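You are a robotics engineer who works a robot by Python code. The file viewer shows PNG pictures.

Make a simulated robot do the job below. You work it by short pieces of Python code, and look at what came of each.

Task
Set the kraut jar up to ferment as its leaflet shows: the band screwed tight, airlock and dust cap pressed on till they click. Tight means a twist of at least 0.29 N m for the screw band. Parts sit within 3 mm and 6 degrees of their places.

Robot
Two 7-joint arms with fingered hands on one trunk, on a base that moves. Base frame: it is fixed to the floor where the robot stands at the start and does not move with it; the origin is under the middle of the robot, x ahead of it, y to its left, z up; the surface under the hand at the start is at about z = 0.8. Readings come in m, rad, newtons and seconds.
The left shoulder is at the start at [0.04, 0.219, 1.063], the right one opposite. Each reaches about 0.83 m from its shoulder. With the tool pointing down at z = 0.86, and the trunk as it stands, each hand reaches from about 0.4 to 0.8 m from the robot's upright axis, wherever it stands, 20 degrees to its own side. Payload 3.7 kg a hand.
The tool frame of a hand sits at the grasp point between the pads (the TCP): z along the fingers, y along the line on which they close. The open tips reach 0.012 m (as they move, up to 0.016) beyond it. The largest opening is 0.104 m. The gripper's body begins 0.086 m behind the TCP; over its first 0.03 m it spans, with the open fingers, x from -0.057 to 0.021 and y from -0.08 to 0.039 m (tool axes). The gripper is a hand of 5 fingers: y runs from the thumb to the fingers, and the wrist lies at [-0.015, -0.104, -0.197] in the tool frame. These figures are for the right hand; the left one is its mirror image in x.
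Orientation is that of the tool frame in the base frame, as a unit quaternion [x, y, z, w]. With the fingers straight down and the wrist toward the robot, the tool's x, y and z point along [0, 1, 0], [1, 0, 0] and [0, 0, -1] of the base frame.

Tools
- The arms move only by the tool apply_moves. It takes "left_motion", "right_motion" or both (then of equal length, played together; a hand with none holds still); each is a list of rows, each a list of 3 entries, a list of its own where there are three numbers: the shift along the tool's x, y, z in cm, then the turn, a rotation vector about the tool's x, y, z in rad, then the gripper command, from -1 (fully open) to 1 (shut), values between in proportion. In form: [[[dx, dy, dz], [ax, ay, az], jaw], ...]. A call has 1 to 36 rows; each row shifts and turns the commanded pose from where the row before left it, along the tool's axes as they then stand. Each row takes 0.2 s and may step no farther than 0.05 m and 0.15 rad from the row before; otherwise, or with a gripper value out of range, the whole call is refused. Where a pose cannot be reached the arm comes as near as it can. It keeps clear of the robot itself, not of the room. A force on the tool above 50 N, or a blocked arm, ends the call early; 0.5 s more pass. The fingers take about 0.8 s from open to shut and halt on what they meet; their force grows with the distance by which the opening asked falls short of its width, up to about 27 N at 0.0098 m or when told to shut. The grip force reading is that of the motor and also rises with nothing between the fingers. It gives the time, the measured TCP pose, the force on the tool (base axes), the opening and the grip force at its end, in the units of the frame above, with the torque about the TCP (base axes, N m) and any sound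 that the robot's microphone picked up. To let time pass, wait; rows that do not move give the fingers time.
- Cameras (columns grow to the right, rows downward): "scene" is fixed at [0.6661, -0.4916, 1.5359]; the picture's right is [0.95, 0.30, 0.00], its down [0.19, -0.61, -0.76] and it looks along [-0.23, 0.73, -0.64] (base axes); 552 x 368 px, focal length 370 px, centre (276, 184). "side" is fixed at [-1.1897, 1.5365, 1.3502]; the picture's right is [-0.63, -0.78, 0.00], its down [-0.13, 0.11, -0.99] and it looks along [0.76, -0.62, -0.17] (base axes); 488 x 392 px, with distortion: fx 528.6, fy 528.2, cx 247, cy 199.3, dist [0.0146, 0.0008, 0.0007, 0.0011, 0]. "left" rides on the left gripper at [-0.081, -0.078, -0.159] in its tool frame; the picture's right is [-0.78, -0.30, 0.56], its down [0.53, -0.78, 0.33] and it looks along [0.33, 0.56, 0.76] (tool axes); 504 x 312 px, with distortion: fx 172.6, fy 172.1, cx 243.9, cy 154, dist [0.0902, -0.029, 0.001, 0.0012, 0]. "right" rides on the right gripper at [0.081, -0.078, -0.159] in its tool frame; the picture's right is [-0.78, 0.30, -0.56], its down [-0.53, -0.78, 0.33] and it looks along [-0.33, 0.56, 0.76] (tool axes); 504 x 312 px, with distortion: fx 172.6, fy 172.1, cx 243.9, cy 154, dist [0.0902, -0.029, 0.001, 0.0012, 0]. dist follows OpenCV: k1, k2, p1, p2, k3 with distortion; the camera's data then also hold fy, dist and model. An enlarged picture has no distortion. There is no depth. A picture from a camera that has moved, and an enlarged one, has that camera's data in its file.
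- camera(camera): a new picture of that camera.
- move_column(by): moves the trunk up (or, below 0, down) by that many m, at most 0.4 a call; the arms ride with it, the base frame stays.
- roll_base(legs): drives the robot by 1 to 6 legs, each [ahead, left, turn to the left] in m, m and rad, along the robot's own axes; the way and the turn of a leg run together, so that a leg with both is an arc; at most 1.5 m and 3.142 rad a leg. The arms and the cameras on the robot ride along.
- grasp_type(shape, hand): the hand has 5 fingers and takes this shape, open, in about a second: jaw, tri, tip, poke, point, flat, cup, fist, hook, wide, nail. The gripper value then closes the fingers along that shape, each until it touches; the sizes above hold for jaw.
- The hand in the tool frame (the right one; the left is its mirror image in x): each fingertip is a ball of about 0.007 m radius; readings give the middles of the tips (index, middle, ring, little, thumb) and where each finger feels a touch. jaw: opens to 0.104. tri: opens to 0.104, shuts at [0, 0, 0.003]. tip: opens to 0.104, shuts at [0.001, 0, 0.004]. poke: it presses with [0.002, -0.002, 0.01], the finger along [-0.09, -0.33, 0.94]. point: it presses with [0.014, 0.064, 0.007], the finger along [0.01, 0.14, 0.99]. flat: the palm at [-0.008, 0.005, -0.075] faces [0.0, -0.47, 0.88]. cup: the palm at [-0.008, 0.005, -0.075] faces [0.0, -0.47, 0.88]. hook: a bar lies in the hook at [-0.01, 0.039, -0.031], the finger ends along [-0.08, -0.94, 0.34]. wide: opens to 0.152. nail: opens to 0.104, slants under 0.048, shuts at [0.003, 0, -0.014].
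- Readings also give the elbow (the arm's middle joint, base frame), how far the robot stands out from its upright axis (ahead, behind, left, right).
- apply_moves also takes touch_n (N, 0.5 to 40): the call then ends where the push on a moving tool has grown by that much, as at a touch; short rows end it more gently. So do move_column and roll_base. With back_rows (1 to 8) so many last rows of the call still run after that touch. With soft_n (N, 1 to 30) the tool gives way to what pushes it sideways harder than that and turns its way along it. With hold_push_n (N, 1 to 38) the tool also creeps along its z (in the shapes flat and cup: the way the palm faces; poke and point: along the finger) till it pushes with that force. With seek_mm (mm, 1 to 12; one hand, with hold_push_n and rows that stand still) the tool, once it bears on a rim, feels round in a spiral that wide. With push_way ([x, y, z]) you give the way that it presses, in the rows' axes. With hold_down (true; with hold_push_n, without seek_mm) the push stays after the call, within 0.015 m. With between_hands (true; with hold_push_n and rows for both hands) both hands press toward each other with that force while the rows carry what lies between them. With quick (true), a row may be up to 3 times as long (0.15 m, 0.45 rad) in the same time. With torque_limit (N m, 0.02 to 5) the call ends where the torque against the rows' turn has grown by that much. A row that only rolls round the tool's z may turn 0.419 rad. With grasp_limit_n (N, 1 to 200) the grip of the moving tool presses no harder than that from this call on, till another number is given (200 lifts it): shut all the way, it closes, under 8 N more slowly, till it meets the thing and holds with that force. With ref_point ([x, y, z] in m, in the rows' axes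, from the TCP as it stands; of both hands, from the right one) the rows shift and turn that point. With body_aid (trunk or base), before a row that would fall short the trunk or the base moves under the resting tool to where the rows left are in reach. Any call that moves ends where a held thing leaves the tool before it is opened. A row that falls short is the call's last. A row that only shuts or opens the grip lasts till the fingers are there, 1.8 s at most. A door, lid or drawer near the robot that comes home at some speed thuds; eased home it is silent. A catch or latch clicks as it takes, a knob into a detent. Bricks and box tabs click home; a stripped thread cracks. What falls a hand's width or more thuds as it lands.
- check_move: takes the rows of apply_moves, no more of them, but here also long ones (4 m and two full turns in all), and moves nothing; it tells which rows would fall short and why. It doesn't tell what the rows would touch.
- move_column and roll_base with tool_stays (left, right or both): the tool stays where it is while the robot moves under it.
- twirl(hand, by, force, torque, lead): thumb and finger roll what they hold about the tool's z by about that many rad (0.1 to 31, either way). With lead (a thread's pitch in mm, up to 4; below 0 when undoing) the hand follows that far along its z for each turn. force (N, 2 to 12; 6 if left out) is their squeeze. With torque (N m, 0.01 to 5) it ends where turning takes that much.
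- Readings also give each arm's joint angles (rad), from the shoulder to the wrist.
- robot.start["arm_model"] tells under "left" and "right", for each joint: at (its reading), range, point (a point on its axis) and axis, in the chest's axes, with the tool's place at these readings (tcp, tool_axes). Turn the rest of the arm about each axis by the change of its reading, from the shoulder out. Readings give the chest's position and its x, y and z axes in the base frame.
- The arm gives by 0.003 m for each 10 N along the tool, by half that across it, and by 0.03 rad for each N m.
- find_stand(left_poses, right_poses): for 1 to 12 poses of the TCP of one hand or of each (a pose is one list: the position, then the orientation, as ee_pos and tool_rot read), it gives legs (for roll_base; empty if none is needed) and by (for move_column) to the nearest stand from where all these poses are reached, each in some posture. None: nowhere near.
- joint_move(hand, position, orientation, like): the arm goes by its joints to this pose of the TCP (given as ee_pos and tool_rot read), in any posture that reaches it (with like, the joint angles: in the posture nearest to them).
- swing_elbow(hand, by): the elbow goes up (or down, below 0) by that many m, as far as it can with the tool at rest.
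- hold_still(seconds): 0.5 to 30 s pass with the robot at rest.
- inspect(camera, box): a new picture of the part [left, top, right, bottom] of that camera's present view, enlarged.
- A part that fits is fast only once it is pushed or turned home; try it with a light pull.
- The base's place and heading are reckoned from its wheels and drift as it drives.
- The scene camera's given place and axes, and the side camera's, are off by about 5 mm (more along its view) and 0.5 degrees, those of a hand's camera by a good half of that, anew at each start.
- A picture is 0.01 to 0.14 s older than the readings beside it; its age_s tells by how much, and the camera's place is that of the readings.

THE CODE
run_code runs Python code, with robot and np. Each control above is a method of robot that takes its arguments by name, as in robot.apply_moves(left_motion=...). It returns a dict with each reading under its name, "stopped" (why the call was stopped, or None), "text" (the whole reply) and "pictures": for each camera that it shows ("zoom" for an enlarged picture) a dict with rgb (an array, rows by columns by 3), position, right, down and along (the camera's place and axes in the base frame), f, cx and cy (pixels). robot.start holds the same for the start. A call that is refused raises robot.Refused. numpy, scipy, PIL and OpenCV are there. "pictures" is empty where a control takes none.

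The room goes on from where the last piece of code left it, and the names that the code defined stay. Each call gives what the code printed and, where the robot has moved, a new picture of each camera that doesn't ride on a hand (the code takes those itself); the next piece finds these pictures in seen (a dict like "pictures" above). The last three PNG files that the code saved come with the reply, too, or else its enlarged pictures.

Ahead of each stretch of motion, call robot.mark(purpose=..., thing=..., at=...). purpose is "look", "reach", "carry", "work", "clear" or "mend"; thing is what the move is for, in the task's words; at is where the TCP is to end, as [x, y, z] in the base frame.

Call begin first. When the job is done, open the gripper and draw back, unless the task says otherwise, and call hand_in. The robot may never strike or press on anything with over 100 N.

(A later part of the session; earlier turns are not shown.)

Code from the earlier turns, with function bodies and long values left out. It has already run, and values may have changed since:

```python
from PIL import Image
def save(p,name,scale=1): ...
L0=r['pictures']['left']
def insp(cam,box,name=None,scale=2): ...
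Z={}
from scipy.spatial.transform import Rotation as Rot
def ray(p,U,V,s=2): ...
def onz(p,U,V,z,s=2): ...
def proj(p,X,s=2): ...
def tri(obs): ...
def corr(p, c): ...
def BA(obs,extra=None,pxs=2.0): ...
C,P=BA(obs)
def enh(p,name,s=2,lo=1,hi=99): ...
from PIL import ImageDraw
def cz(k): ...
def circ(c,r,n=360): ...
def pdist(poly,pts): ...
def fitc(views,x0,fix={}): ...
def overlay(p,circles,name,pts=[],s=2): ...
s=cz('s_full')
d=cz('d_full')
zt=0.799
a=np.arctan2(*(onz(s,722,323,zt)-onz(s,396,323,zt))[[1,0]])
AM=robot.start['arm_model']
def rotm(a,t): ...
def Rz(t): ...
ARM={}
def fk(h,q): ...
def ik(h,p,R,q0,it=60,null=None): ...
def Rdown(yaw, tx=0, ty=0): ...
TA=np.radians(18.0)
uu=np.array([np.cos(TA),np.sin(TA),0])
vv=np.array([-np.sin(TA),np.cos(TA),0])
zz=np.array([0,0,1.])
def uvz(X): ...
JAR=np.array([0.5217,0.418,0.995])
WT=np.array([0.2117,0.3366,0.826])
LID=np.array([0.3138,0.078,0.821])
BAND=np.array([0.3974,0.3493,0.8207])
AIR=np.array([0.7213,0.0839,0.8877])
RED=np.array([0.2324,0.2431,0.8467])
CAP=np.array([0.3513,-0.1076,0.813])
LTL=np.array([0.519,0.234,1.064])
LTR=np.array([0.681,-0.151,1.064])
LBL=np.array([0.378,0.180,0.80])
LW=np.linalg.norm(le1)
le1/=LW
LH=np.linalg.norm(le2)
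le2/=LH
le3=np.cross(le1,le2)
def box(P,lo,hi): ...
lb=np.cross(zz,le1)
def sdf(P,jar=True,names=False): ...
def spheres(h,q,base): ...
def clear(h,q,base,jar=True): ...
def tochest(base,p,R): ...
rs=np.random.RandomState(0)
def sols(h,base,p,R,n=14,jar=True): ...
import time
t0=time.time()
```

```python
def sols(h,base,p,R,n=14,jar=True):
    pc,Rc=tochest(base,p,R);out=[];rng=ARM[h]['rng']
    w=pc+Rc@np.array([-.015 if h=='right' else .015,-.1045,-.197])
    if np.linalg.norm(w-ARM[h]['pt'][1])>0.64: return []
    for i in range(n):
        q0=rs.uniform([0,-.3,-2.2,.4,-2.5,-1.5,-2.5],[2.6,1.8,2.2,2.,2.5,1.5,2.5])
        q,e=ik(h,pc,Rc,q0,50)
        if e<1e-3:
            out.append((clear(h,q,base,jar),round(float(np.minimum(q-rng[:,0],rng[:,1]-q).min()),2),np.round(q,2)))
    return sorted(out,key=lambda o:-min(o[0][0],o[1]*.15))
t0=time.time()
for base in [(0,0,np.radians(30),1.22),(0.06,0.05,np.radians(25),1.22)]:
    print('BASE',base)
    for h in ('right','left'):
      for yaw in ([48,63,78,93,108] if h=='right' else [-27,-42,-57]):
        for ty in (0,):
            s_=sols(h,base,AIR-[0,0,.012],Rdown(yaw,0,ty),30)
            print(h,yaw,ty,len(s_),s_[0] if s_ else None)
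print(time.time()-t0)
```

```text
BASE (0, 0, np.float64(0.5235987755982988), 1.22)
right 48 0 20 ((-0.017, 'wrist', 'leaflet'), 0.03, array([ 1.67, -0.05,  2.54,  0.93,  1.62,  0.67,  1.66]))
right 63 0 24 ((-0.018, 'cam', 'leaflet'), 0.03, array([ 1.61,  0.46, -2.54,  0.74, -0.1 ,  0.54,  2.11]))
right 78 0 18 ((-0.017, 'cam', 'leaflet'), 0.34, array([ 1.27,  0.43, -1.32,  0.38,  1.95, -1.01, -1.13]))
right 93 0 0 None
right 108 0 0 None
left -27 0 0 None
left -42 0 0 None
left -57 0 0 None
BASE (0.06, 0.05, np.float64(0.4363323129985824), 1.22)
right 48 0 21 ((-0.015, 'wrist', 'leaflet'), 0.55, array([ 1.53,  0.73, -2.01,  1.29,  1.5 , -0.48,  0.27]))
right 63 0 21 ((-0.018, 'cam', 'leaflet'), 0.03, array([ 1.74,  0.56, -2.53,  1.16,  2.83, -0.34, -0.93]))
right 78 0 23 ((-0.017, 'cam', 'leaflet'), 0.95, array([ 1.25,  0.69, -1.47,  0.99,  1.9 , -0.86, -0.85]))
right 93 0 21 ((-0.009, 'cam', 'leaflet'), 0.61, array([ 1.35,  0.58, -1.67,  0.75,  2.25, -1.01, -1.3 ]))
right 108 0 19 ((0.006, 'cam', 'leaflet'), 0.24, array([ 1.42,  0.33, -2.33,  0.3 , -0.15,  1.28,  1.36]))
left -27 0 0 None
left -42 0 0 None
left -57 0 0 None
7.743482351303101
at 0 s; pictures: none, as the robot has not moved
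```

```python
Z['s_wall']=insp('scene',[400,200,552,368],'a.png')
Z['d_wall']=insp('side',[195,120,276,200],'b.png')
st=robot.start
def drawarm(k,name,st):
    p=cz(k) if isinstance(k,str) else k
    im=Image.fromarray(p['rgb']); im=im.resize((im.width*2,im.height*2),Image.LANCZOS); d=ImageDraw.Draw(im)
    for h in ('left','right'):
        c=st['chest position'];Pn,r,n=spheres(h,np.array(st[h+'_joint angles']),(c[0],c[1],st['robot x, y, heading'][2],c[2]))
        for X,rr in zip(Pn,r):
            q=proj(p,X)[0];R=rr/((X-p['position'])@p['along'])*p['f']*2
            d.ellipse([q[0]-R,q[1]-R,q[0]+R,q[1]+R],outline=(255,0,255))
    im.save(name)
drawarm('d_lh','c.png',st)
```

```text
at 0 s; pictures: a.png, b.png, c.png
```

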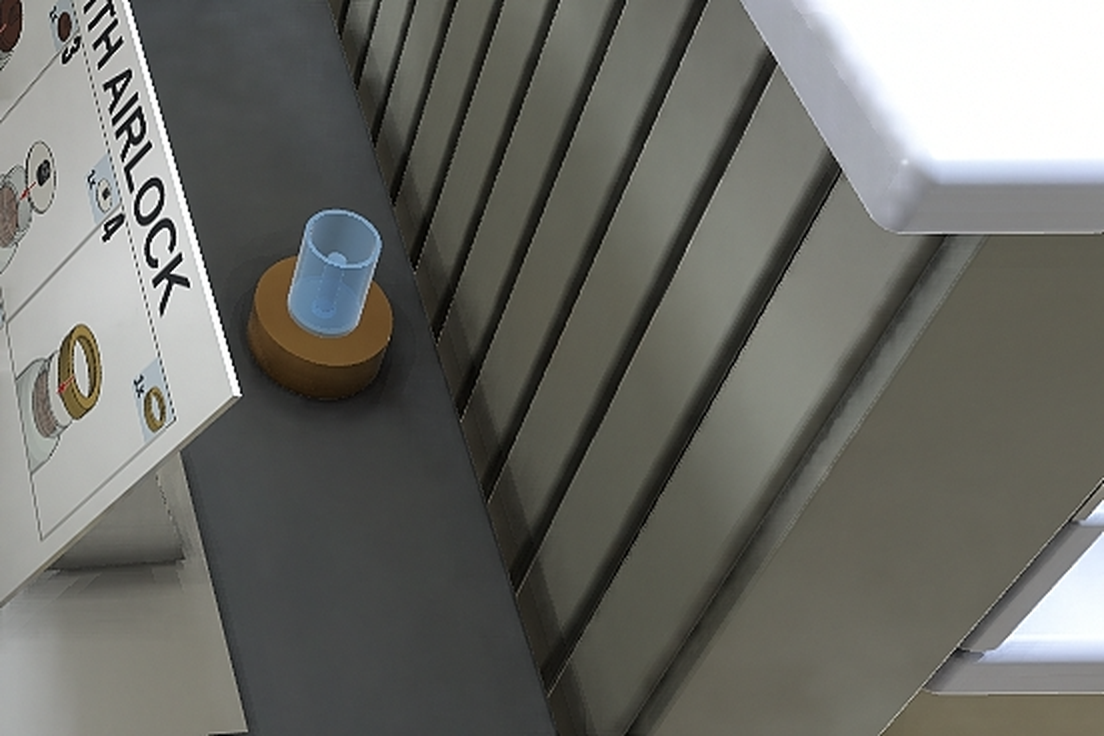

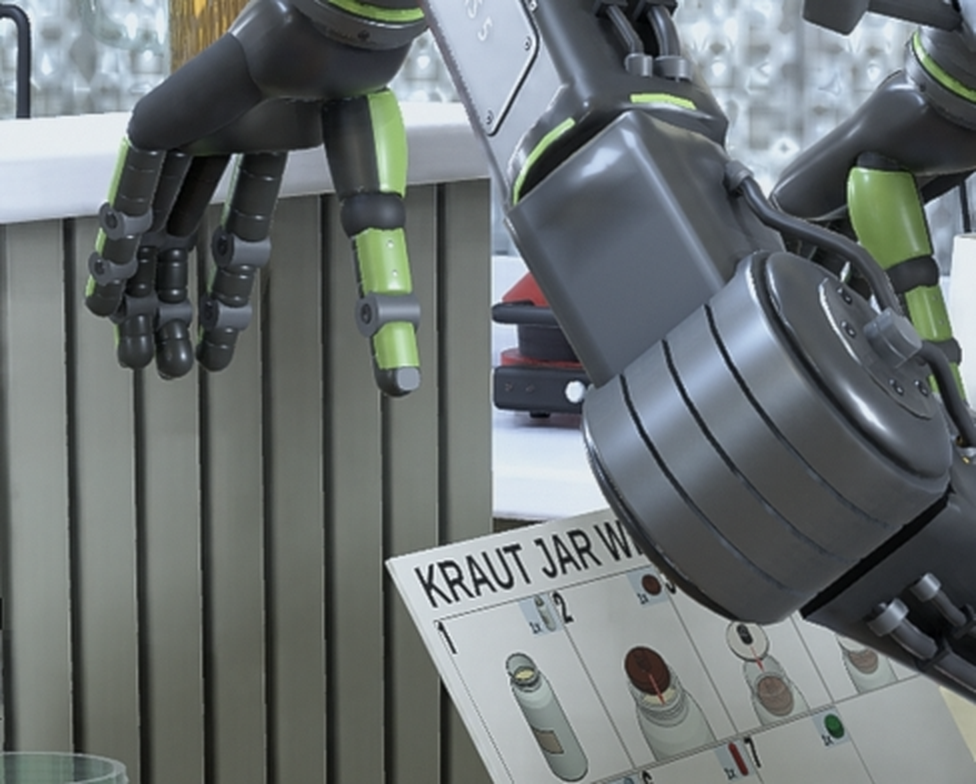

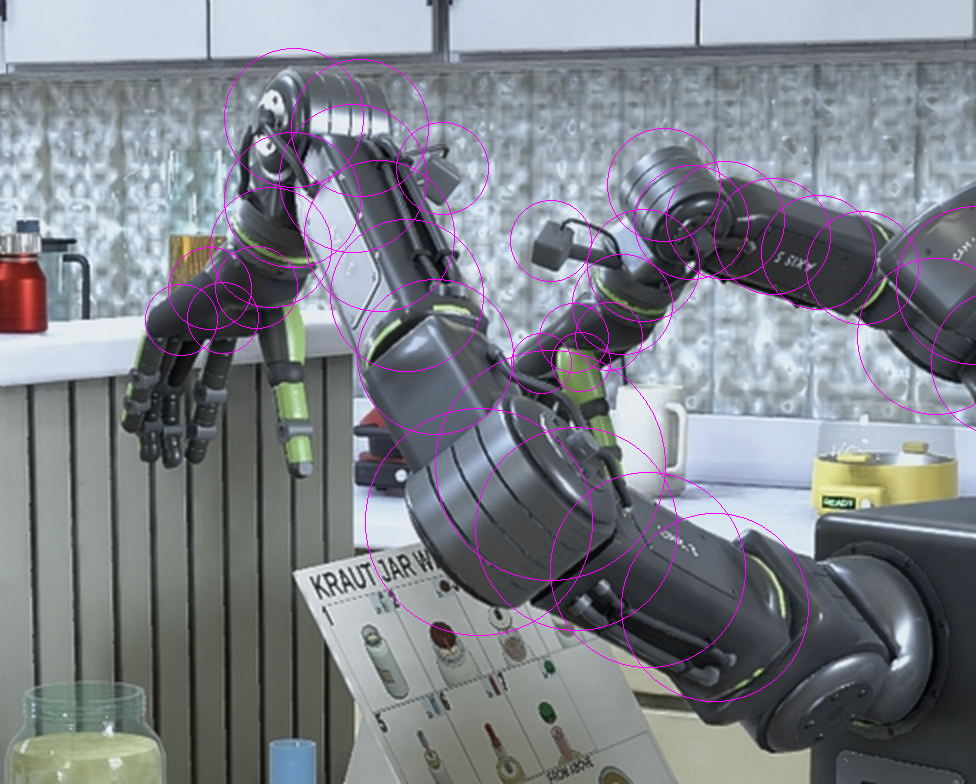

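```python
sw=cz('s_wall');dw=cz('d_wall')
def hint(r1,r2):
    (o1,d1),(o2,d2)=r1,r2;t=np.linalg.solve(np.stack([d1[:2],-d2[:2]],1),(o2-o1)[:2]);return o1+t[0]*d1,o2+t[1]*d2
for a,b in [((640,730),(491,400)),((985,238),(491,180)),((838,175),(380,400)),((550,690),(380,400)),((627,730),(438,400))]:
    A,B=hint(ray(sw,*a),ray(dw,*b));print(uvz(A),uvz(B))
# counter lower front edge: a line along v
def lineuz(p1,px1,p2,px2):
    o1,d1=ray(p1,*px1);o2,d2=ray(p2,*px2);o1,d1,o2,d2=[uvz(x)[[0,2]] for x in (o1,d1,o2,d2)]
    t=np.linalg.solve(np.stack([d1,-d2],1),o2-o1);return o1+t[0]*d1
print('lower edge',lineuz(sw,(810,115),dw,(50,220)),'upper',lineuz(sw,(840,70),dw,(50,150)))
print('table back',uvz(onz(sw,440,355,.799)),uvz(onz(sw,556,730,.799)),uvz(onz(sw,330,0,.799)))
print('leaf TR',onz(sw,236,397,1.064),onz(sw,242,396,1.062))
print(uvz(JAR),uvz(AIR))
```

```text
[ 0.7989 -0.3662  0.8368] [ 0.7989 -0.3662  1.081 ]
[ 0.8013 -0.3705  1.1651] [ 0.8013 -0.3705  1.1925]
[ 0.8163 -0.2921  1.104 ] [ 0.8163 -0.2921  1.0864]
[ 0.816  -0.2917  0.7133] [ 0.816  -0.2917  1.0865]
[ 0.8162 -0.3435  0.7854] [ 0.8162 -0.3435  1.082 ]
lower edge [0.7457 1.1985] upper [0.737  1.2294]
table back [ 0.7783 -0.1506  0.799 ] [ 0.7785 -0.3494  0.799 ] [0.778  0.1339 0.799 ]
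leaf TR [ 0.6793 -0.1532  1.064 ] [ 0.6812 -0.1507  1.062 ]
[0.6253 0.2363 0.995 ] [ 0.7119 -0.1431  0.8877]
at 0 s; pictures: none, as the robot has not moved
```

```python
def sdf(P,jar=True):
    Q=uvz(P);D={}
    D['table']=box(Q,[.223,-.55,.76],[.778,.326,.80])
    D['wall']=box(Q,[.797,-.37,0],[1,2,1.2]);D['counter']=box(Q,[.738,-.40,1.195],[1.1,2,1.235]);D['bottles']=box(Q,[.795,-.25,1.2],[1.,1.,1.35])
    L=np.stack([(P-LTL)@le1,(P-LTL)@le2,(P-LTL)@le3],-1);D['leaflet']=box(L,[0,0,-.003],[LW,LH,.003])
    W=np.stack([(P-LTL)@le1,(P-LTL)@lb,P[...,2]],-1);D['prop']=box(W,[.05,-.03,.8],[LW-.05,.02,.97])
    D['bowl']=np.maximum(np.linalg.norm(P[...,:2]-[.4476,.6873],axis=-1)-.125,P[...,2]-.84)
    if jar: D['jar']=np.maximum(np.linalg.norm(P[...,:2]-JAR[:2],axis=-1)-.056,P[...,2]-1.0)
    return D
HS=[(-.015,-.071,-.153,.037,'cuff'),(-.015,-.05,-.125,.034,'cuff'),(-.035,-.015,-.10,.025,'palm'),(0,-.015,-.10,.025,'palm'),(-.037,.015,-.08,.021,'palm'),(0,.02,-.08,.021,'palm'),(.085,-.084,-.168,.022,'cam'),(-.03,.05,-.035,.012,'fing'),(0,.05,-.035,.012,'fing'),(-.048,.04,-.04,.011,'fing')]
def spheres(h,q,base):
    pp,RR,pts,axs=fk(h,q);B=Rz(base[2]);o=np.array([base[0],base[1],base[3]])
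    S=[];mx=1 if h=='right' else -1
    sh,el,wr=pts[1],pts[3],pts[5]
    for t in (.3,.55,.8): S.append((sh+(el-sh)*t,.052,'upper'))
    for t in (-.02,.02): S.append((el+axs[3]*t,.055,'elbow'))
    for t in (0,.25,.5,.75): S.append((pts[4]+(wr-pts[4])*t,.042,'fore'))
    for t in (-.02,.02): S.append((wr+axs[5]*t,.036,'wrist'))
    for x,y,z,r,n in HS: S.append((pp+RR@np.array([x*mx,y,z]),r,n))
    return np.array([B@s[0]+o for s in S]),np.array([s[1] for s in S]),[s[2] for s in S]
def handclear(h,p,R,jar=True):
    mx=1 if h=='right' else -1
    L=HS+[(-.015,-.1045,-.197,.048,'wrist')]
    Pn=np.array([p+R@np.array([x*mx,y,z]) for x,y,z,r,n in L]);r=np.array([l[3] for l in L]);D=sdf(Pn,jar);best=(9,'','')
    for k,dv in D.items():
        i=(dv-r).argmin()
        if dv[i]-r[i]<best[0]: best=(round(float(dv[i]-r[i]),3),L[i][4],k)
    return best
pa=AIR-[0,0,.012]
for h in ('right','left'):
  for tx in (0,-8,8):
    print(h,'tx',tx)
    for ty in (-30,-20,-10,0,10,20,30):
        print('%4d'%ty,' '.join('%4d'%(1000*handclear(h,pa,Rdown(yaw,tx,ty))[0]) for yaw in range(-80,131,10)))
print('    ',' '.join('%4d'%y for y in range(-80,131,10)))
```

```text
right tx 0
 -30 -105  -92  -74  -52  -26    2   23   21   15   -4  -21  -34  -43  -49  -50  -51  -46  -38  -27  -13  -13  -13
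 -20  -85  -71  -54  -33   -9   17   26   19    2  -12  -24  -32  -37  -39  -37  -32  -24  -22  -17   -7    7   13
 -10  -60  -47  -30  -10   12   31   15    1  -10  -18  -24  -26  -26  -22  -16  -16  -17  -14   -7    4   17   16
   0  -33  -19   -3   16   17    4   -8  -17  -22  -25  -25  -22  -16   -7   -6   -7   -5    0    8   18    1  -16
  10   -3   12   16    0  -13  -24  -32  -36  -37  -34  -29  -20   -7    5    5    7    7   10    3  -16  -33  -47
  20   21    2  -16  -30  -40  -47  -50  -50  -47  -40  -29  -15    2    9    5    3    2   -8  -29  -48  -64  -78
  30   -1  -19  -35  -46  -47  -43  -43  -46  -48  -37  -23   -5   10    8    3   -2  -12  -37  -59  -78  -94 -105
right tx -8
 -30 -101  -84  -62  -37   -8   22   25   14   -6  -23  -38  -49  -46  -43  -43  -48  -46  -33  -18  -24  -25  -25
 -20  -83  -66  -45  -20    7   33   15   -5  -22  -35  -44  -51  -48  -49  -48  -41  -29  -20  -11    0    0    3
 -10  -61  -44  -23    0   26   12   -7  -23  -35  -43  -49  -50  -49  -43  -35  -23  -19  -13   -3   11   23    3
   0  -36  -18    2   24    5  -13  -28  -38  -46  -50  -50  -47  -41  -31  -17  -14   -9   -1   11   18   -5  -26
  10   -8   10   17   -4  -21  -34  -44  -50  -49  -49  -49  -41  -30  -16   -7   -2    5   11   10  -14  -35  -55
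  20   22   13   -7  -24  -38  -49  -46  -43  -44  -49  -45  -32  -17    0    5    5    5    3  -20  -43  -64  -82
  30   13   -4  -23  -39  -50  -42  -38  -38  -42  -51  -38  -22   -2   10    6    3   -2  -21  -47  -71  -91 -108
right tx 8
 -30 -106  -97  -84  -65  -43  -18   10   19   17   17    6   -9  -22  -32  -38  -41  -40  -36  -29  -19   -9   -5
 -20  -85  -76  -62  -45  -25   -2   24   21   18   18    7   -2   -9  -13  -14  -14  -20  -22  -20  -13   -4   10
 -10  -59  -49  -37  -21   -2   18   27   23   20   13    7    4    4    5   -1   -8  -12  -12   -8   -2    8   20
   0  -29  -20   -8    7   23   23   16   10    7    5    6    9   11   10    6    2    1    4    9   17    7   -5
  10    2   12   20    9    0   -6   -9  -10   -8   -4    2   11   10    8    5    4    6    9   -3  -17  -29  -39
  20   11   -4  -17  -26  -33  -36  -35  -32  -25  -15   -2   12    9    6    3    0   -3  -21  -37  -51  -63  -71
  30  -18  -31  -42  -50  -48  -48  -51  -44  -33  -20   -2   12    8    5   -2   -9  -31  -51  -69  -83  -94 -101
left tx 0
 -30  -88  -71  -50  -27   -5    1    5    9   12    6  -13  -29  -42  -50  -44  -42  -44  -50  -42  -28  -12    7
 -20  -58  -41  -21    1    3    4    6   10   13   -6  -22  -34  -43  -49  -51  -49  -44  -36  -24   -8   10   11
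 -10  -26   -8   11    9    7    7    6    4    1  -13  -24  -32  -36  -37  -34  -29  -20   -8    7    6   -8  -19
   0    8   25   14    4   -3   -6   -7   -5  -11  -19  -24  -25  -24  -20  -13   -3    9    8   -9  -25  -38  -47
  10   26   11   -1  -10  -15  -17  -15  -19  -24  -26  -25  -22  -15   -5    7   22    3  -18  -37  -53  -65  -73
  20   12    0  -12  -20  -24  -28  -35  -38  -39  -36  -29  -19   -6    9   27    7  -19  -42  -61  -77  -89  -96
  30  -13  -13  -19  -32  -42  -49  -50  -51  -47  -40  -29  -14    4   21   20   -9  -37  -61  -81  -97 -109 -115
left tx -8
 -30  -83  -62  -37  -10    0    4    8   12    9  -11  -29  -44  -47  -40  -37  -39  -45  -47  -33  -15    5   16
 -20  -56  -34  -10    5    5    6   10    3   -7  -24  -38  -49  -46  -43  -44  -49  -45  -33  -17    1   15   -2
 -10  -27   -4   13   10    9    2   -5   -8  -22  -35  -45  -51  -48  -49  -48  -40  -28  -14    5    3  -15  -30
   0    4   25   18    5   -5  -12  -15  -23  -36  -44  -49  -50  -48  -43  -34  -22   -5   13   -6  -26  -42  -56
  10   28   20    5   -8  -16  -21  -29  -39  -46  -50  -50  -47  -40  -30  -16    1   15   -9  -32  -51  -67  -79
  20    0    0   -4  -15  -23  -35  -44  -51  -48  -49  -48  -41  -29  -15    4   24   -4  -30  -54  -73  -89 -100
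  30  -25  -25  -17  -25  -39  -50  -46  -43  -44  -49  -44  -32  -16    2   24   10  -20  -48  -72  -92 -107 -117
left tx 8
 -30  -90  -78  -62  -44  -23   -6    0    6    9   14    9  -10  -26  -38  -47  -50  -48  -50  -47  -38  -26  -10
 -20  -58  -46  -31  -14   -2    1    4    7   10   14    6   -8  -20  -29  -34  -36  -35  -30  -22  -11    2   18
 -10  -24  -11    3    8    5    4    6    9   11   14    7   -1   -6   -9  -10   -8   -3    4   13    8   -1   -8
   0   12   23   13    6    2    1    4    9   12   11    7    5    6    8   12   19   16    1  -13  -24  -32  -38
  10   15    3   -5  -10  -12  -11   -6    3    4    4    5    9   15   23   29   10  -10  -27  -42  -54  -61  -66
  20    4   -8  -17  -21  -21  -18  -14  -14  -11   -6    1   11   19   22   13  -11  -33  -52  -68  -80  -87  -90
  30   -5  -14  -23  -32  -39  -41  -40  -36  -28  -17   -3   14   17   18   -1  -28  -52  -73  -90 -102 -108 -110
      -80  -70  -60  -50  -40  -30  -20  -10    0   10   20   30   40   50   60   70   80   90  100  110  120  130
at 0 s; pictures: none, as the robot has not moved
```

```python
t0=time.time()
for base in [(0,0,np.radians(25),1.22),(0.0,0.0,np.radians(35),1.22),(0.05,0.02,np.radians(30),1.22)]:
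    print('BASE',base)
    for h,yaw,ty in [('right',-30,-10),('right',-40,0),('right',-45,0),('right',-20,-20),('right',110,0),('right',60,10),('right',45,25),('left',60,20),('left',70,10)]:
        s_=sols(h,base,pa,Rdown(yaw,0,ty),30)
        print(h,yaw,ty,len(s_),s_[0] if s_ else None)
print(time.time()-t0)
```

```text
BASE (0, 0, np.float64(0.4363323129985824), 1.22)
right -30 -10 0 None
right -40 0 0 None
right -45 0 0 None
right -20 -20 0 None
right 110 0 0 None
right 60 10 0 None
right 45 25 0 None
left 60 20 0 None
left 70 10 0 None
BASE (0.0, 0.0, np.float64(0.6108652381980153), 1.22)
right -30 -10 19 ((0.008, 'fore', 'leaflet'), 0.26, array([ 1.52,  0.27, -2.3 ,  0.64, -1.67,  1.24, -1.54]))
right -40 0 28 ((0.002, 'fore', 'leaflet'), 0.03, array([ 1.63, -0.18,  2.54,  0.8 , -0.04,  0.76, -1.64]))
right -45 0 21 ((0.007, 'fore', 'leaflet'), 0.06, array([ 1.59,  0.25, -2.51,  0.71,  1.67, -1.18,  1.95]))
right -20 -20 23 ((0.002, 'fore', 'leaflet'), 0.03, array([ 1.49,  0.14, -2.54,  0.46, -1.46,  1.21, -1.84]))
right 110 0 0 None
right 60 10 25 ((0.003, 'fore', 'leaflet'), 0.03, array([1.58, 0.19, 2.54, 0.7 , 1.52, 0.98, 1.69]))
right 45 25 21 ((-0.012, 'fore', 'leaflet'), 0.03, array([1.53, 0.25, 2.54, 0.65, 1.64, 1.04, 1.96]))
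left 60 20 0 None
left 70 10 0 None
BASE (0.05, 0.02, np.float64(0.5235987755982988), 1.22)
right -30 -10 20 ((0.015, 'fore', 'leaflet'), 0.27, array([ 1.6 ,  0.28, -2.3 ,  0.96, -1.76,  1.28, -1.33]))
right -40 0 17 ((0.008, 'fore', 'leaflet'), 0.28, array([ 1.62,  0.34, -2.29,  1.07, -1.8 ,  1.26, -1.04]))
right -45 0 18 ((0.011, 'fore', 'leaflet'), 0.03, array([ 1.69, -0.36,  2.54,  1.01, -0.  ,  0.72, -1.55]))
right -20 -20 16 ((0.01, 'fore', 'leaflet'), 0.35, array([ 1.54,  0.24, -2.22,  0.86,  1.29, -1.35,  1.54]))
right 110 0 20 ((0.008, 'fore', 'leaflet'), 0.1, array([ 1.36,  0.33, -2.16,  0.14, -0.28,  1.37,  1.36]))
right 60 10 23 ((0.005, 'cam', 'leaflet'), 0.14, array([ 1.66, -0.03,  2.43,  1.02, -1.4 , -1.03, -1.66]))
right 45 25 20 ((-0.003, 'fore', 'leaflet'), 0.03, array([1.64, 0.07, 2.54, 0.99, 1.75, 1.05, 1.73]))
left 60 20 0 None
left 70 10 0 None
22.144287109375
at 0 s; pictures: none, as the robot has not moved
```

```python
from scipy.optimize import minimize
def allclear(h,q,base,jar=True):
    Pn,r,n=spheres(h,q,base);D=sdf(Pn,jar);return np.concatenate([dv-r for dv in D.values()])
def world(h,q,base):
    pp,RR,pts,axs=fk(h,q);B=Rz(base[2]);o=np.array([base[0],base[1],base[3]]);return B@pp+o,B@RR,pts@B.T+o
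def angs(R):
    y=R[:,1];yaw=np.degrees(np.arctan2(y[1],y[0]));M=Rdown(yaw).T@R
    tx=np.degrees(np.arcsin(-y[2]));ty=np.degrees(np.arcsin(-R[2,0]/np.cos(np.radians(tx)))) *-1
    return round(yaw),round(tx),round(ty)
print(angs(Rdown(30,5,10)))
def opt(h,base,p,q0,txm=0.01,tym=20,jm=.25):
    rng=ARM[h]['rng']
    def eq(x): return world(h,x[:7],base)[0]-p
    def iq(x):
        _,R,_=world(h,x[:7],base);c=allclear(h,x[:7],base)
        return np.concatenate([c-x[7],[np.sin(np.radians(txm))**1-R[2,1],np.sin(np.radians(txm))+R[2,1],np.sin(np.radians(tym))-R[2,0],np.sin(np.radians(tym))+R[2,0]]])
    s=minimize(lambda x:-x[7],np.r_[q0,0],method='SLSQP',bounds=[(a+jm,b-jm) for a,b in rng]+[(-1,1)],constraints=[{'type':'eq','fun':eq},{'type':'ineq','fun':iq}],options={'maxiter':60})
    q=s.x[:7];pp,R,pts=world(h,q,base)
    return clear(h,q,base),angs(R),round(np.linalg.norm(pp-p),4),np.round(q,2),np.round(pts[3],2)
def B(u,v,hd,z=1.225): X=u*uu+v*vv; return (X[0],X[1],np.radians(hd),z)
t0=time.time()
for b in [(0.05,0,30),(0.08,0,30),(0.11,0,30),(0.08,0,40)]:
    print('BASE',b)
    for q0 in ([1.6,0.28,-2.3,0.96,-1.76,1.28,-1.33],[1.25,0.69,-1.47,0.99,1.9,-0.86,-0.85],[1.36,0.33,-2.16,0.3,2.5,-1.2,-1.36]):
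        for txm in (0.01,8):
            print(txm,opt('right',B(*b),pa,np.array(q0),txm))
print(time.time()-t0)
```

```text
(31, 5, 10)
BASE (0.05, 0, 30)
0.01 ((0.019, 'cam', 'wall'), (-40, 0, -7), np.float64(0.0), array([ 1.57,  0.23, -2.32,  0.85, -1.68,  1.31, -1.23]), array([ 0.49, -0.05,  1.21]))
8 ((0.03, 'fore', 'leaflet'), (-26, 8, -10), np.float64(0.0), array([ 1.6 ,  0.28, -2.32,  0.87, -1.6 ,  1.19, -1.55]), array([ 0.5 , -0.07,  1.22]))
0.01 ((0.006, 'fore', 'leaflet'), (65, 0, 10), np.float64(0.0), array([ 1.51,  0.66, -2.12,  0.9 ,  2.61, -0.65, -0.85]), array([ 0.51, -0.18,  1.2 ]))
8 ((0.018, 'cam', 'leaflet'), (100, 8, 4), np.float64(0.0), array([ 1.39,  0.35, -1.96,  0.28,  2.5 , -1.24, -1.45]), array([ 0.5 , -0.09,  1.16]))
0.01 ((0.011, 'fore', 'leaflet'), (114, 0, -4), np.float64(0.0), array([ 1.37,  0.41, -1.93,  0.33,  2.61, -1.26, -1.81]), array([ 0.5 , -0.11,  1.16]))
8 ((0.018, 'cam', 'leaflet'), (100, 8, 4), np.float64(0.0), array([ 1.4 ,  0.35, -2.06,  0.28,  2.59, -1.23, -1.47]), array([ 0.5 , -0.09,  1.16]))
BASE (0.08, 0, 30)
0.01 ((0.026, 'cam', 'wall'), (-31, 0, -14), np.float64(0.0), array([ 1.61,  0.27, -2.32,  1.03, -1.74,  1.34, -1.29]), array([ 0.52, -0.05,  1.22]))
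8 ((0.032, 'fore', 'leaflet'), (-27, 8, -7), np.float64(0.0), array([ 1.67,  0.38, -2.32,  1.14, -1.69,  1.17, -1.33]), array([ 0.53, -0.09,  1.24]))
0.01 ((0.025, 'cam', 'leaflet'), (123, 0, -7), np.float64(0.0), array([ 1.45,  0.59, -2.  ,  0.72,  2.61, -1.13, -1.88]), array([ 0.54, -0.15,  1.18]))
8 ((0.036, 'fore', 'leaflet'), (141, 8, -15), np.float64(0.0), array([ 1.53,  0.56, -2.15,  0.8 ,  2.61, -1.11, -2.17]), array([ 0.54, -0.14,  1.2 ]))
0.01 ((0.025, 'fore', 'leaflet'), (123, 0, -7), np.float64(0.0), array([ 1.45,  0.59, -2.  ,  0.72,  2.61, -1.13, -1.88]), array([ 0.54, -0.15,  1.18]))
8 ((0.036, 'cam', 'leaflet'), (141, 8, -15), np.float64(0.0), array([ 1.53,  0.56, -2.15,  0.8 ,  2.61, -1.11, -2.17]), array([ 0.54, -0.14,  1.2 ]))
BASE (0.11, 0, 30)
0.01 ((0.031, 'cam', 'wall'), (-27, 0, -16), np.float64(0.0), array([ 1.65,  0.31, -2.32,  1.21, -1.79,  1.38, -1.24]), array([ 0.56, -0.06,  1.24]))
8 ((0.032, 'fing', 'wall'), (-28, 4, -11), np.float64(0.0), array([ 1.68,  0.38, -2.31,  1.28, -1.78,  1.29, -1.19]), array([ 0.56, -0.08,  1.24]))
0.01 ((0.032, 'fore', 'leaflet'), (130, 0, -12), np.float64(0.0), array([ 1.51,  0.7 , -2.07,  0.98,  2.61, -1.02, -1.98]), array([ 0.56, -0.18,  1.2 ]))
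8 ((0.038, 'cam', 'prop'), (143, 8, -17), np.float64(0.0), array([ 1.61,  0.67, -2.23,  1.06,  2.61, -0.97, -2.18]), array([ 0.57, -0.17,  1.22]))
0.01 ((0.032, 'cam', 'leaflet'), (130, 0, -12), np.float64(0.0), array([ 1.51,  0.7 , -2.07,  0.98,  2.61, -1.02, -1.98]), array([ 0.56, -0.18,  1.2 ]))
8 ((0.038, 'cam', 'prop'), (143, 8, -17), np.float64(0.0), array([ 1.61,  0.67, -2.23,  1.06,  2.61, -0.97, -2.18]), array([ 0.57, -0.17,  1.22]))
BASE (0.08, 0, 40)
0.01 ((0.031, 'cam', 'wall'), (-27, 0, -16), np.float64(0.0), array([ 1.66,  0.55, -2.32,  1.28, -1.84,  1.38, -1.22]), array([ 0.56, -0.06,  1.24]))
8 ((0.032, 'fing', 'wall'), (-28, 4, -11), np.float64(0.0), array([ 1.69,  0.62, -2.32,  1.34, -1.83,  1.3 , -1.19]), array([ 0.56, -0.08,  1.24]))
0.01 ((0.032, 'wrist', 'wall'), (131, 0, -12), np.float64(0.0), array([ 1.5 ,  0.92, -2.06,  1.01,  2.61, -1.03, -2.01]), array([ 0.56, -0.17,  1.2 ]))
8 ((0.038, 'wrist', 'wall'), (143, 8, -17), np.float64(0.0), array([ 1.63,  0.89, -2.26,  1.09,  2.61, -0.97, -2.2 ]), array([ 0.56, -0.16,  1.22]))
0.01 ((0.032, 'wrist', 'wall'), (131, 0, -12), np.float64(0.0), array([ 1.5 ,  0.92, -2.06,  1.01,  2.61, -1.03, -2.01]), array([ 0.56, -0.17,  1.2 ]))
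8 ((0.038, 'wrist', 'wall'), (143, 8, -17), np.float64(0.0), array([ 1.63,  0.89, -2.26,  1.09,  2.61, -0.97, -2.2 ]), array([ 0.56, -0.16,  1.22]))
11.165374755859375
at 0 s; pictures: none, as the robot has not moved
```

```python
db=cz('d_base')
for z in (0.15,0.2,0.25):
    print(z,[np.round(np.hypot(*onz(s,*px,z)[:2]),3) for px in [(135,720),(170,630),(245,578)]],[np.round(np.hypot(*onz(db,*px,z)[:2]),3) for px in [(168,750),(220,665),(370,635),(700,750)]])
print('leg',uvz(hint(ray(d,537,620),ray(corr(L0,C['l']),835,575))[0]))
for px in [(507,700),(525,700),(540,700)]:
    o,dd=ray(d,*px);o,dd=uvz(o),uvz(dd)
    print(px,[np.round(o+dd*(u_-o[0])/dd[0],3) for u_ in (.24,.28)])
b=B(.08,0,40)
def show(n,h,p,yaws,ty=0,jar=True):
    for yaw in yaws:
        s_=sols(h,b,p,Rdown(yaw,0,ty),12,jar); print(n,h,yaw,len(s_),s_[0] if s_ else None)
show('weight','left',WT,[40,10,-20])
show('jar','left',JAR-[0,0,.015],[40,10,-20],jar=False)
show('red','left',RED,[10,-20,-50])
show('lid','right',LID,[70,100,130])
show('cap','right',CAP,[70,100,130])
show('band','right',BAND,[40,70,100,130])
show('screw','right',JAR,[130,100,60,20,-10],jar=False)
```

```text
0.15 [np.float64(0.295), np.float64(0.334), np.float64(0.329)] [np.float64(0.301), np.float64(0.4), np.float64(0.436), np.float64(0.366)]
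0.2 [np.float64(0.271), np.float64(0.296), np.float64(0.287)] [np.float64(0.263), np.float64(0.322), np.float64(0.338), np.float64(0.302)]
0.25 [np.float64(0.251), np.float64(0.259), np.float64(0.245)] [np.float64(0.252), np.float64(0.256), np.float64(0.242), np.float64(0.254)]
leg [0.2099 0.3212 0.6544]
(507, 700) [array([0.24 , 0.371, 0.519]), array([0.28 , 0.306, 0.482])]
(525, 700) [array([0.24 , 0.31 , 0.494]), array([0.28 , 0.242, 0.456])]
(540, 700) [array([0.24 , 0.256, 0.472]), array([0.28 , 0.186, 0.433])]
weight left 40 6 ((0.049, 'fing', 'table'), 0.13, array([ 0.39,  0.89, -1.26,  2.39, -0.01, -1.47,  1.38]))
weight left 10 4 ((0.049, 'fing', 'table'), 0.16, array([ 1.18,  1.04, -2.08,  2.35,  0.08, -0.93,  1.38]))
weight left -20 8 ((0.049, 'fing', 'table'), 0.28, array([ 0.52,  1.12, -1.2 ,  2.23,  0.82, -0.72,  0.07]))
jar left 40 7 ((0.084, 'cam', 'leaflet'), 0.68, array([ 1.45,  0.28, -1.55,  1.42,  0.85, -1.29,  1.23]))
jar left 10 6 ((0.106, 'fing', 'wall'), 0.72, array([ 1.17,  0.32, -1.1 ,  1.4 ,  0.87, -1.22,  0.42]))
jar left -20 6 ((0.1, 'fing', 'wall'), 0.77, array([ 1.44,  0.37, -1.5 ,  1.19,  1.63, -0.92, -0.29]))
red left 10 6 ((0.07, 'fing', 'table'), 0.06, array([-0.51, -0.13, -0.33,  2.46, -0.05, -1.39, -0.38]))
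red left -20 9 ((0.07, 'fing', 'table'), 0.12, array([-0.  ,  0.62, -0.68,  2.39,  0.55, -1.27, -0.08]))
red left -50 8 ((0.07, 'fing', 'table'), 0.27, array([-0.04,  0.31, -0.38,  2.25,  0.85, -1.67, -0.85]))
lid right 70 0 None
lid right 100 5 ((0.044, 'fing', 'table'), 0.07, array([-0.53,  0.16, -0.13,  2.44,  0.54, -1.44, -0.78]))
lid right 130 4 ((0.044, 'fing', 'table'), 0.2, array([-0.26,  0.45, -0.28,  2.32, -2.24,  1.54,  2.19]))
cap right 70 5 ((0.036, 'fing', 'table'), 0.03, array([ 1.04,  1.71, -2.53,  2.44, -0.87, -0.58,  1.64]))
cap right 100 8 ((0.036, 'fing', 'table'), 0.15, array([ 0.48,  1.72, -1.82,  2.36, -0.7 , -0.13,  1.23]))
cap right 130 7 ((0.036, 'fing', 'table'), 0.22, array([-0.74,  0.33,  0.52,  2.3 ,  1.22, -1.74, -1.61]))
band right 40 8 ((0.021, 'fing', 'jar'), 0.4, array([ 1.44,  0.06, -2.12,  1.63, -2.46,  1.2 , -1.16]))
band right 70 4 ((0.014, 'fing', 'jar'), 0.67, array([ 1.27,  0.29, -1.9 ,  1.67,  0.55, -0.93,  1.31]))
band right 100 5 ((0.012, 'fore', 'leaflet'), 0.28, array([ 1.56,  0.2 , -2.28,  1.57, -2.28,  0.31, -2.2 ]))
band right 130 4 ((-0.004, 'fore', 'leaflet'), 0.18, array([ 0.46, -0.22, -0.24,  1.34,  0.53, -1.62, -1.17]))
screw right 130 6 ((0.011, 'wrist', 'counter'), 0.42, array([ 1.27,  0.02, -0.82,  0.72, -1.78,  1.46,  2.09]))
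screw right 100 9 ((0.054, 'elbow', 'leaflet'), 0.66, array([ 1.34,  0.26, -1.26,  1.15,  1.41, -1.07, -0.25]))
screw right 60 4 ((0.077, 'elbow', 'leaflet'), 0.67, array([ 1.48,  0.27, -1.54,  1.37,  1.01, -1.1 ,  0.86]))
screw right 20 9 ((0.109, 'fing', 'wall'), 0.46, array([ 1.64,  0.06, -1.79,  1.24,  1.05, -1.39,  1.63]))
screw right -10 3 ((0.104, 'elbow', 'leaflet'), 0.26, array([ 1.5 , -0.14, -1.56,  0.9 , -2.25,  1.75, -1.28]))
at 0 s; pictures: none, as the robot has not moved
```

```python
def pose(st,h): return np.array(st[h+'_ee_pos']),Rot.from_quat(st[h+'_tool_rot']).as_matrix()
def row(p0,R0,p1,R1,g): return [(R0.T@(p1-p0)*100).tolist(),Rot.from_matrix(R0.T@R1).as_rotvec().tolist(),float(g)]
def dry(h,base,seq,st=None,verbose=True):
    st=st or ST
    c=np.array(st['chest position']);hd=st['robot x, y, heading'][2];p,R=pose(st,h);rows=[]
    for p1,R1 in seq:
        if base is not None:
            pc,Rc=tochest(base,p1,R1);p1=Rz(hd)@pc+c;R1=Rz(hd)@Rc
        rows.append(row(p,R,np.array(p1),R1,-1));p,R=np.array(p1),R1
    r=robot.check_move(**{h+'_motion':rows})
    if verbose: print(r['text'].split('\n'+h+' fingertips')[0])
    return r
ST=robot.start
b=B(.045,0,40,1.228)
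up=lambda z:np.array([0,0,z])
r=dry('right',b,[(LID+up(.1),Rdown(100)),(LID,Rdown(100)),(LID+up(.08),Rdown(100)),(JAR+up(.1)+[-.12,0,0],Rdown(60)),(JAR+up(.02),Rdown(60))]);print({k:v for k,v in r.items() if k not in('pictures','text')})
print('--- band/screw/airlock/cap')
r=dry('right',b,[(BAND+up(.15),Rdown(60)),(BAND,Rdown(60)),(BAND+up(.22),Rdown(70)),(JAR,Rdown(90)),(JAR,Rdown(0)),(JAR,Rdown(90)),(JAR,Rdown(0)),(JAR+up(.15),Rdown(0)),(AIR+up(.25)+[-.05,0,0],Rdown(-27,0,-12)),(pa,Rdown(-27,0,-12)),(AIR+up(.25)+[-.05,0,0],Rdown(-27,0,-12)),(JAR+up(.1),Rdown(20,0,-12)),(JAR+up(.15)+[-.15,-.1,0],Rdown(40)),(CAP+up(.1),Rdown(90)),(CAP,Rdown(90))])
print('--- left')
r=dry('left',b,[(WT+up(.1),Rdown(0)),(WT,Rdown(0)),(WT+up(.2)+[.12,0,0],Rdown(0)),(JAR+up(.05),Rdown(0)),(JAR+up(.05)+[-.15,-.05,0],Rdown(0)),(LID+up(.1),Rdown(-20)),(LID,Rdown(-20)),(JAR+up(.05)+[-.15,-.05,0],Rdown(0)),(RED,Rdown(-10)),(JAR+up(.05)+[-.15,-.05,0],Rdown(0)),(CAP+up(.1),Rdown(-30)),(CAP,Rdown(-30))])
```

```text
right hand would fall short: row 1, 2, 3, 4 (row 1: joint 4 at its end (1 is at the shoulder); short by 0.182 m and 0.419 rad; another posture of the arm reaches the last pose; with body_aid the robot looks for a place from which the rows are in reach)
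{'stopped': None, 'right hand would fall short': 'row 1, 2, 3, 4 (row 1: joint 4 at its end (1 is at the shoulder); short by 0.182 m and 0.419 rad; another posture of the arm reaches the last pose; with body_aid the robot looks for a place from which the rows are in reach)', 'right fingertips at the last pose, as now bent (base frame)': [[0.678, 0.031, 0.848], [0.684, 0.015, 0.847], [0.69, -0.001, 0.851], [0.694, -0.015, 0.87], [0.57, -0.015, 0.849]]}
--- band/screw/airlock/cap
right hand would fall short: row 4, 6, 14, 15 (row 4: joint 7 at its end (1 is at the shoulder); short by 0.023 m and 0.052 rad; another posture of the arm reaches the last pose; with body_aid the robot looks for a place from which the rows are in reach)
--- left
left hand would fall short: row 1, 2, 11, 12 (row 1: joint 4 at its end (1 is at the shoulder); short by 0.225 m and 0.314 rad; no clear posture reaches the last pose from here; it does with the base -0.071 m ahead and -0.071 to the left; it does with the tool turned by [-0.244, -0.087, 0.0] rad about the base axes; with body_aid the robot looks for a place from which the rows are in reach)
at 0 s; pictures: scene, side
```

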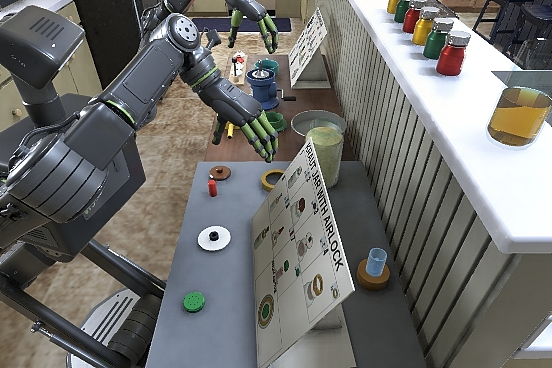

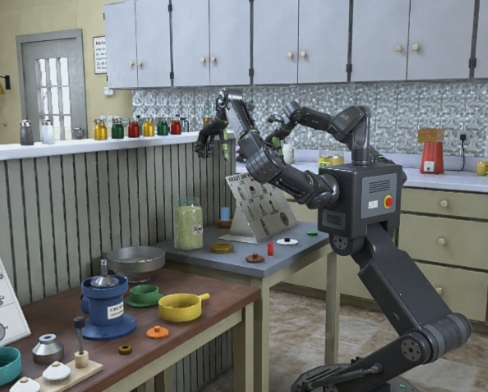

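```python
A_=(0,0.003,0,1.228)
def dry(h,base,seq,st=None):
    st=st or ST
    c=np.array(st['chest position']);hd=st['robot x, y, heading'][2];p,R=pose(st,h);rows=[]
    for p1,R1 in seq:
        if base is not None:
            pc,Rc=tochest(base,p1,R1);p1=Rz(hd)@pc+c;R1=Rz(hd)@Rc
        rows.append(row(p,R,np.array(p1),R1,-1));p,R=np.array(p1),R1
    r=robot.check_move(**{h+'_motion':rows})
    print(r['text'].split('\n'+h+' fingertips')[0])
J1=JAR+up(.07)
for yw in (-50,-65,-80):
    print(yw)
    dry('left',A_,[(np.array([.27,.40,1.05]),Rdown(yw*.7)),(WT+up(.05),Rdown(yw)),(WT,Rdown(yw)),(WT+up(.04),Rdown(yw)),(np.array([.38,.39,1.03]),Rdown(-40)),(J1,Rdown(-30)),(JAR-up(.015),Rdown(-30)),(J1,Rdown(-30)),(np.array([.38,.25,1.0]),Rdown(-50)),(LID+up(.05),Rdown(yw)),(LID,Rdown(yw)),(LID+up(.04),Rdown(yw)),(np.array([.38,.27,1.0]),Rdown(-50)),(J1,Rdown(-30)),(BAND+up(.2),Rdown(-50)),(BAND,Rdown(-50)),(BAND+up(.22),Rdown(-30)),(J1,Rdown(50)),(J1,Rdown(-50))])
print('red cap')
for yw in (-65,-80):
    dry('left',A_,[(J1,Rdown(-30)),(np.array([.33,.32,1.0]),Rdown(yw)),(RED+up(.04),Rdown(yw)),(RED,Rdown(yw)),(RED+up(.03),Rdown(yw)),(np.array([.36,.33,1.03]),Rdown(-50)),(JAR+up(.15),Rdown(-30)),(np.array([.38,.2,1.05]),Rdown(-50)),(CAP+up(.06),Rdown(-60)),(CAP,Rdown(-60)),(CAP+up(.05),Rdown(-60)),(np.array([.38,.2,1.05]),Rdown(-50)),(JAR+up(.12),Rdown(-30))])
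def Rside(psi,h,dip=0):
    a=np.radians(psi);z=np.array([np.cos(a),np.sin(a),0]);x=zz if h=='right' else -zz;R=np.stack([x,np.cross(z,x),z],1)
    return R@rotm([0,1,0],np.radians(-dip if h=='right' else dip))
print('right hold, airlock')
for psi in (55,70):
  for dip in (0,15):
    Rh=Rside(psi,'right',dip);ph=np.array([JAR[0],JAR[1],.89])
    print(psi,dip,Rh[:,2],handclear('right',ph,Rh,False),handclear('right',ph-.1*Rh[:,2],Rh,False))
    dry('right',b,[(ph-.12*Rh[:,2]+up(.05),Rh),(ph,Rh),(ph-.12*Rh[:,2],Rh),(np.array([.47,.22,1.15]),Rdown(10)),(AIR+up(.25)+[-.05,0,0],Rdown(-27,0,-12)),(pa,Rdown(-27,0,-12)),(AIR+up(.25)+[-.05,0,0],Rdown(-27,0,-12)),(JAR+up(.1),Rdown(20,0,-12))])
```

```text
-50
every row is in reach
-65
every row is in reach
-80
every row is in reach
red cap
left hand would fall short: row 9, 10, 11, 12 (row 9: joint 1, 2 at its end (1 is at the shoulder); short by 0.177 m and 0.087 rad; another posture of the arm reaches the last pose; with body_aid the robot looks for a place from which the rows are in reach)
left hand would fall short: row 9, 10, 11, 12 (row 9: joint 1, 2 at its end (1 is at the shoulder); short by 0.176 m and 0.087 rad; another posture of the arm reaches the last pose; with body_aid the robot looks for a place from which the rows are in reach)
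right hold, airlock
55 0 [0.5736 0.8192 0.    ] (0.027, 'wrist', 'table') (0.027, 'wrist', 'table')
every row is in reach
55 15 [ 0.554   0.7912 -0.2588] (0.043, 'fing', 'table') (0.038, 'palm', 'leaflet')
every row is in reach
70 0 [0.342  0.9397 0.    ] (0.027, 'wrist', 'table') (0.004, 'cuff', 'leaflet')
right hand would fall short: row 1, 2, 3, 4 (row 1: joint 3, 5 at its end (1 is at the shoulder); short by 0.109 m and 0.506 rad; another posture of the arm reaches the last pose; with body_aid the robot looks for a place from which the rows are in reach)
70 15 [ 0.3304  0.9077 -0.2588] (0.043, 'fing', 'table') (0.007, 'palm', 'leaflet')
right hand would fall short: row 3 (row 3: joint 3, 5 at its end (1 is at the shoulder); short by 0.081 m and 0.017 rad; another posture of the arm reaches the last pose; with body_aid the robot looks for a place from which the rows are in reach)
at 0 s; pictures: scene, side
```

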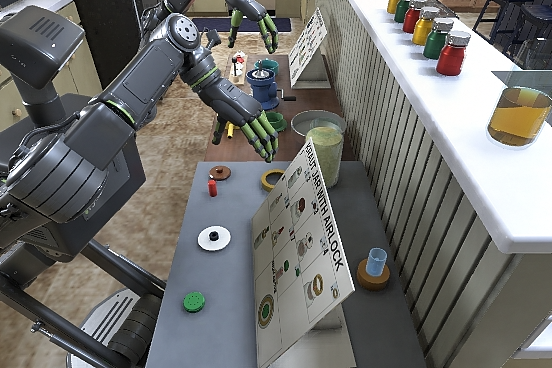

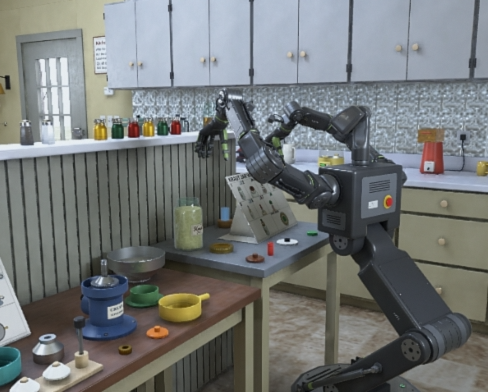

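```python
from scipy.interpolate import PchipInterpolator
from scipy.spatial.transform import Slerp
G={'left':-1.0,'right':-1.0}
def gw(w,mx=0.104): return float(np.clip(1-2*w/mx,-1,1))
def path(h,wps,g=None,v=0.04,w=0.13,n=None,st=None,gspan=(0,1),ease=True):
    p0,R0=pose(st or ST,h);Ps=[p0]+[np.array(a,float) for a,_ in wps];Rs=[R0]
    for _,R in wps: Rs.append(Rs[-1] if R is None else R)
    seg=[max(np.linalg.norm(Ps[i+1]-Ps[i])/v,Rot.from_matrix(Rs[i].T@Rs[i+1]).magnitude()/w,1e-3) for i in range(len(wps))]
    T=np.r_[0,np.cumsum(seg)];f=PchipInterpolator(T,np.array(Ps));sl=Slerp(T,Rot.from_matrix(np.array(Rs)))
    N=n or max(1,int(np.ceil(T[-1]+(1.5 if ease and T[-1]>1 else 0))))
    g0=G[h];g1=g0 if g is None else g
    while True:
        wgt=np.ones(N)
        if ease and N>=4: wgt[0]=.55;wgt[-1]=.3;wgt[-2]=.7
        elif ease and N>=2: wgt[-1]=.6
        ts=np.minimum(np.cumsum(wgt)/wgt.sum()*T[-1],T[-1]);rows=[];p,R=p0,R0;poses=[]
        for i,t in enumerate(ts):
            p1,R1=f(t),sl(t).as_matrix();k=np.clip(((i+1)/N-gspan[0])/(gspan[1]-gspan[0]),0,1)
            rows.append(row(p,R,p1,R1,g0+(g1-g0)*k));p,R=p1,R1;poses.append((p,R))
        if n or all(np.linalg.norm(r[0])<4.9 and np.linalg.norm(r[1])<.148 for r in rows): break
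        N+=1
    path.poses=poses
    return rows
def rep(r,hs=('left','right')):
    global ST
    ST=r
    print('t',r['time'],'stopped:',r['stopped'])
    for h in hs:
        p,R=pose(r,h);print(h,p,angs(R),'F',r[h+'_force'],'M',r[h+'_moment'],'w',r[h+'_gripper_width'],'gf',r[h+'_grip_force'],'q',r[h+'_joint angles'],'el',r[h+'_elbow'])
    known=('time','_ee_pos','_tool_rot','_force:','_moment','_gripper_width','_shape','_fingertips','_joint angles','_elbow','trunk travel','robot x','stands out','chest ')
    for l in r['text'].split('\n'):
        if not any(k in l.split(':')[0]+':' for k in known): print('  >',l)
    print('chest',r['chest position'],'base',r['robot x, y, heading'])
def run(h,rows,**kw):
    r=robot.apply_moves(**{h+'_motion':rows},**kw);G[h]=rows[-1][2];rep(r,(h,));return r
def go(h,wps,g=None,v=0.04,w=0.13,gspan=(0,1),chk=True,**kw):
    rows=path(h,wps,g,v,w,gspan=gspan)
    if chk:
        t=robot.check_move(**{h+'_motion':rows})['text']
        if 'every row is in reach' not in t: print('NOT RUN',t);return None
    return run(h,rows,**kw)
robot.mark(purpose='reach',thing='weight',at=[0.212,0.337,0.824])
r=robot.move_column(by=0.165);rep(r)
r=robot.grasp_type(shape='tri',hand='left');rep(r,('left',));print(r['left_fingertips'])
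Z['s_t']=insp('scene',[200,0,320,80],'a.png');Z['d_t']=insp('side',[170,30,290,130],'b.png')
```

```text
t 2.6 stopped: None
left [0.2911 0.4498 1.3433] (0, 0, 0) F [-0.7, -0.4, 0.7] M [0.01, -0.02, -0.03] w 0.1038 gf 0.0 q [0.67, 2.011, 0.124, 1.744, 2.03, -1.63, 0.208] el [-0.0311, 0.5032, 1.3479]
right [0.4216 0.0658 1.2942] (0, 0, 0) F [-0.2, 0.4, -0.7] M [0.0, -0.05, -0.01] w 0.1035 gf 0.1 q [2.18, 0.106, -1.375, 1.534, -1.614, 1.761, -1.721] el [0.2987, -0.2301, 1.4117]
chest [0.0023, 0.0021, 1.2269] base [0.001, 0.0025, -0.0]
t 3.5 stopped: None
left [0.2914 0.4497 1.343 ] (0, 0, 0) F [0.1, -0.1, 0.2] M [0.02, -0.02, -0.02] w 0.102 gf 0.0 q [0.668, 2.011, 0.124, 1.744, 2.03, -1.63, 0.209] el [-0.0324, 0.5039, 1.347]
chest [0.0022, 0.002, 1.227] base [0.001, 0.0025, -0.0]
[[-0.008, 0.0581, 0.0031], [0.0089, 0.0589, 0.0033], [0.0246, -0.008, -0.0508], [0.0365, -0.0098, -0.056], [-0.0002, -0.0589, 0.0021]]
at 3 s; pictures: scene, side, a.png, b.png
```

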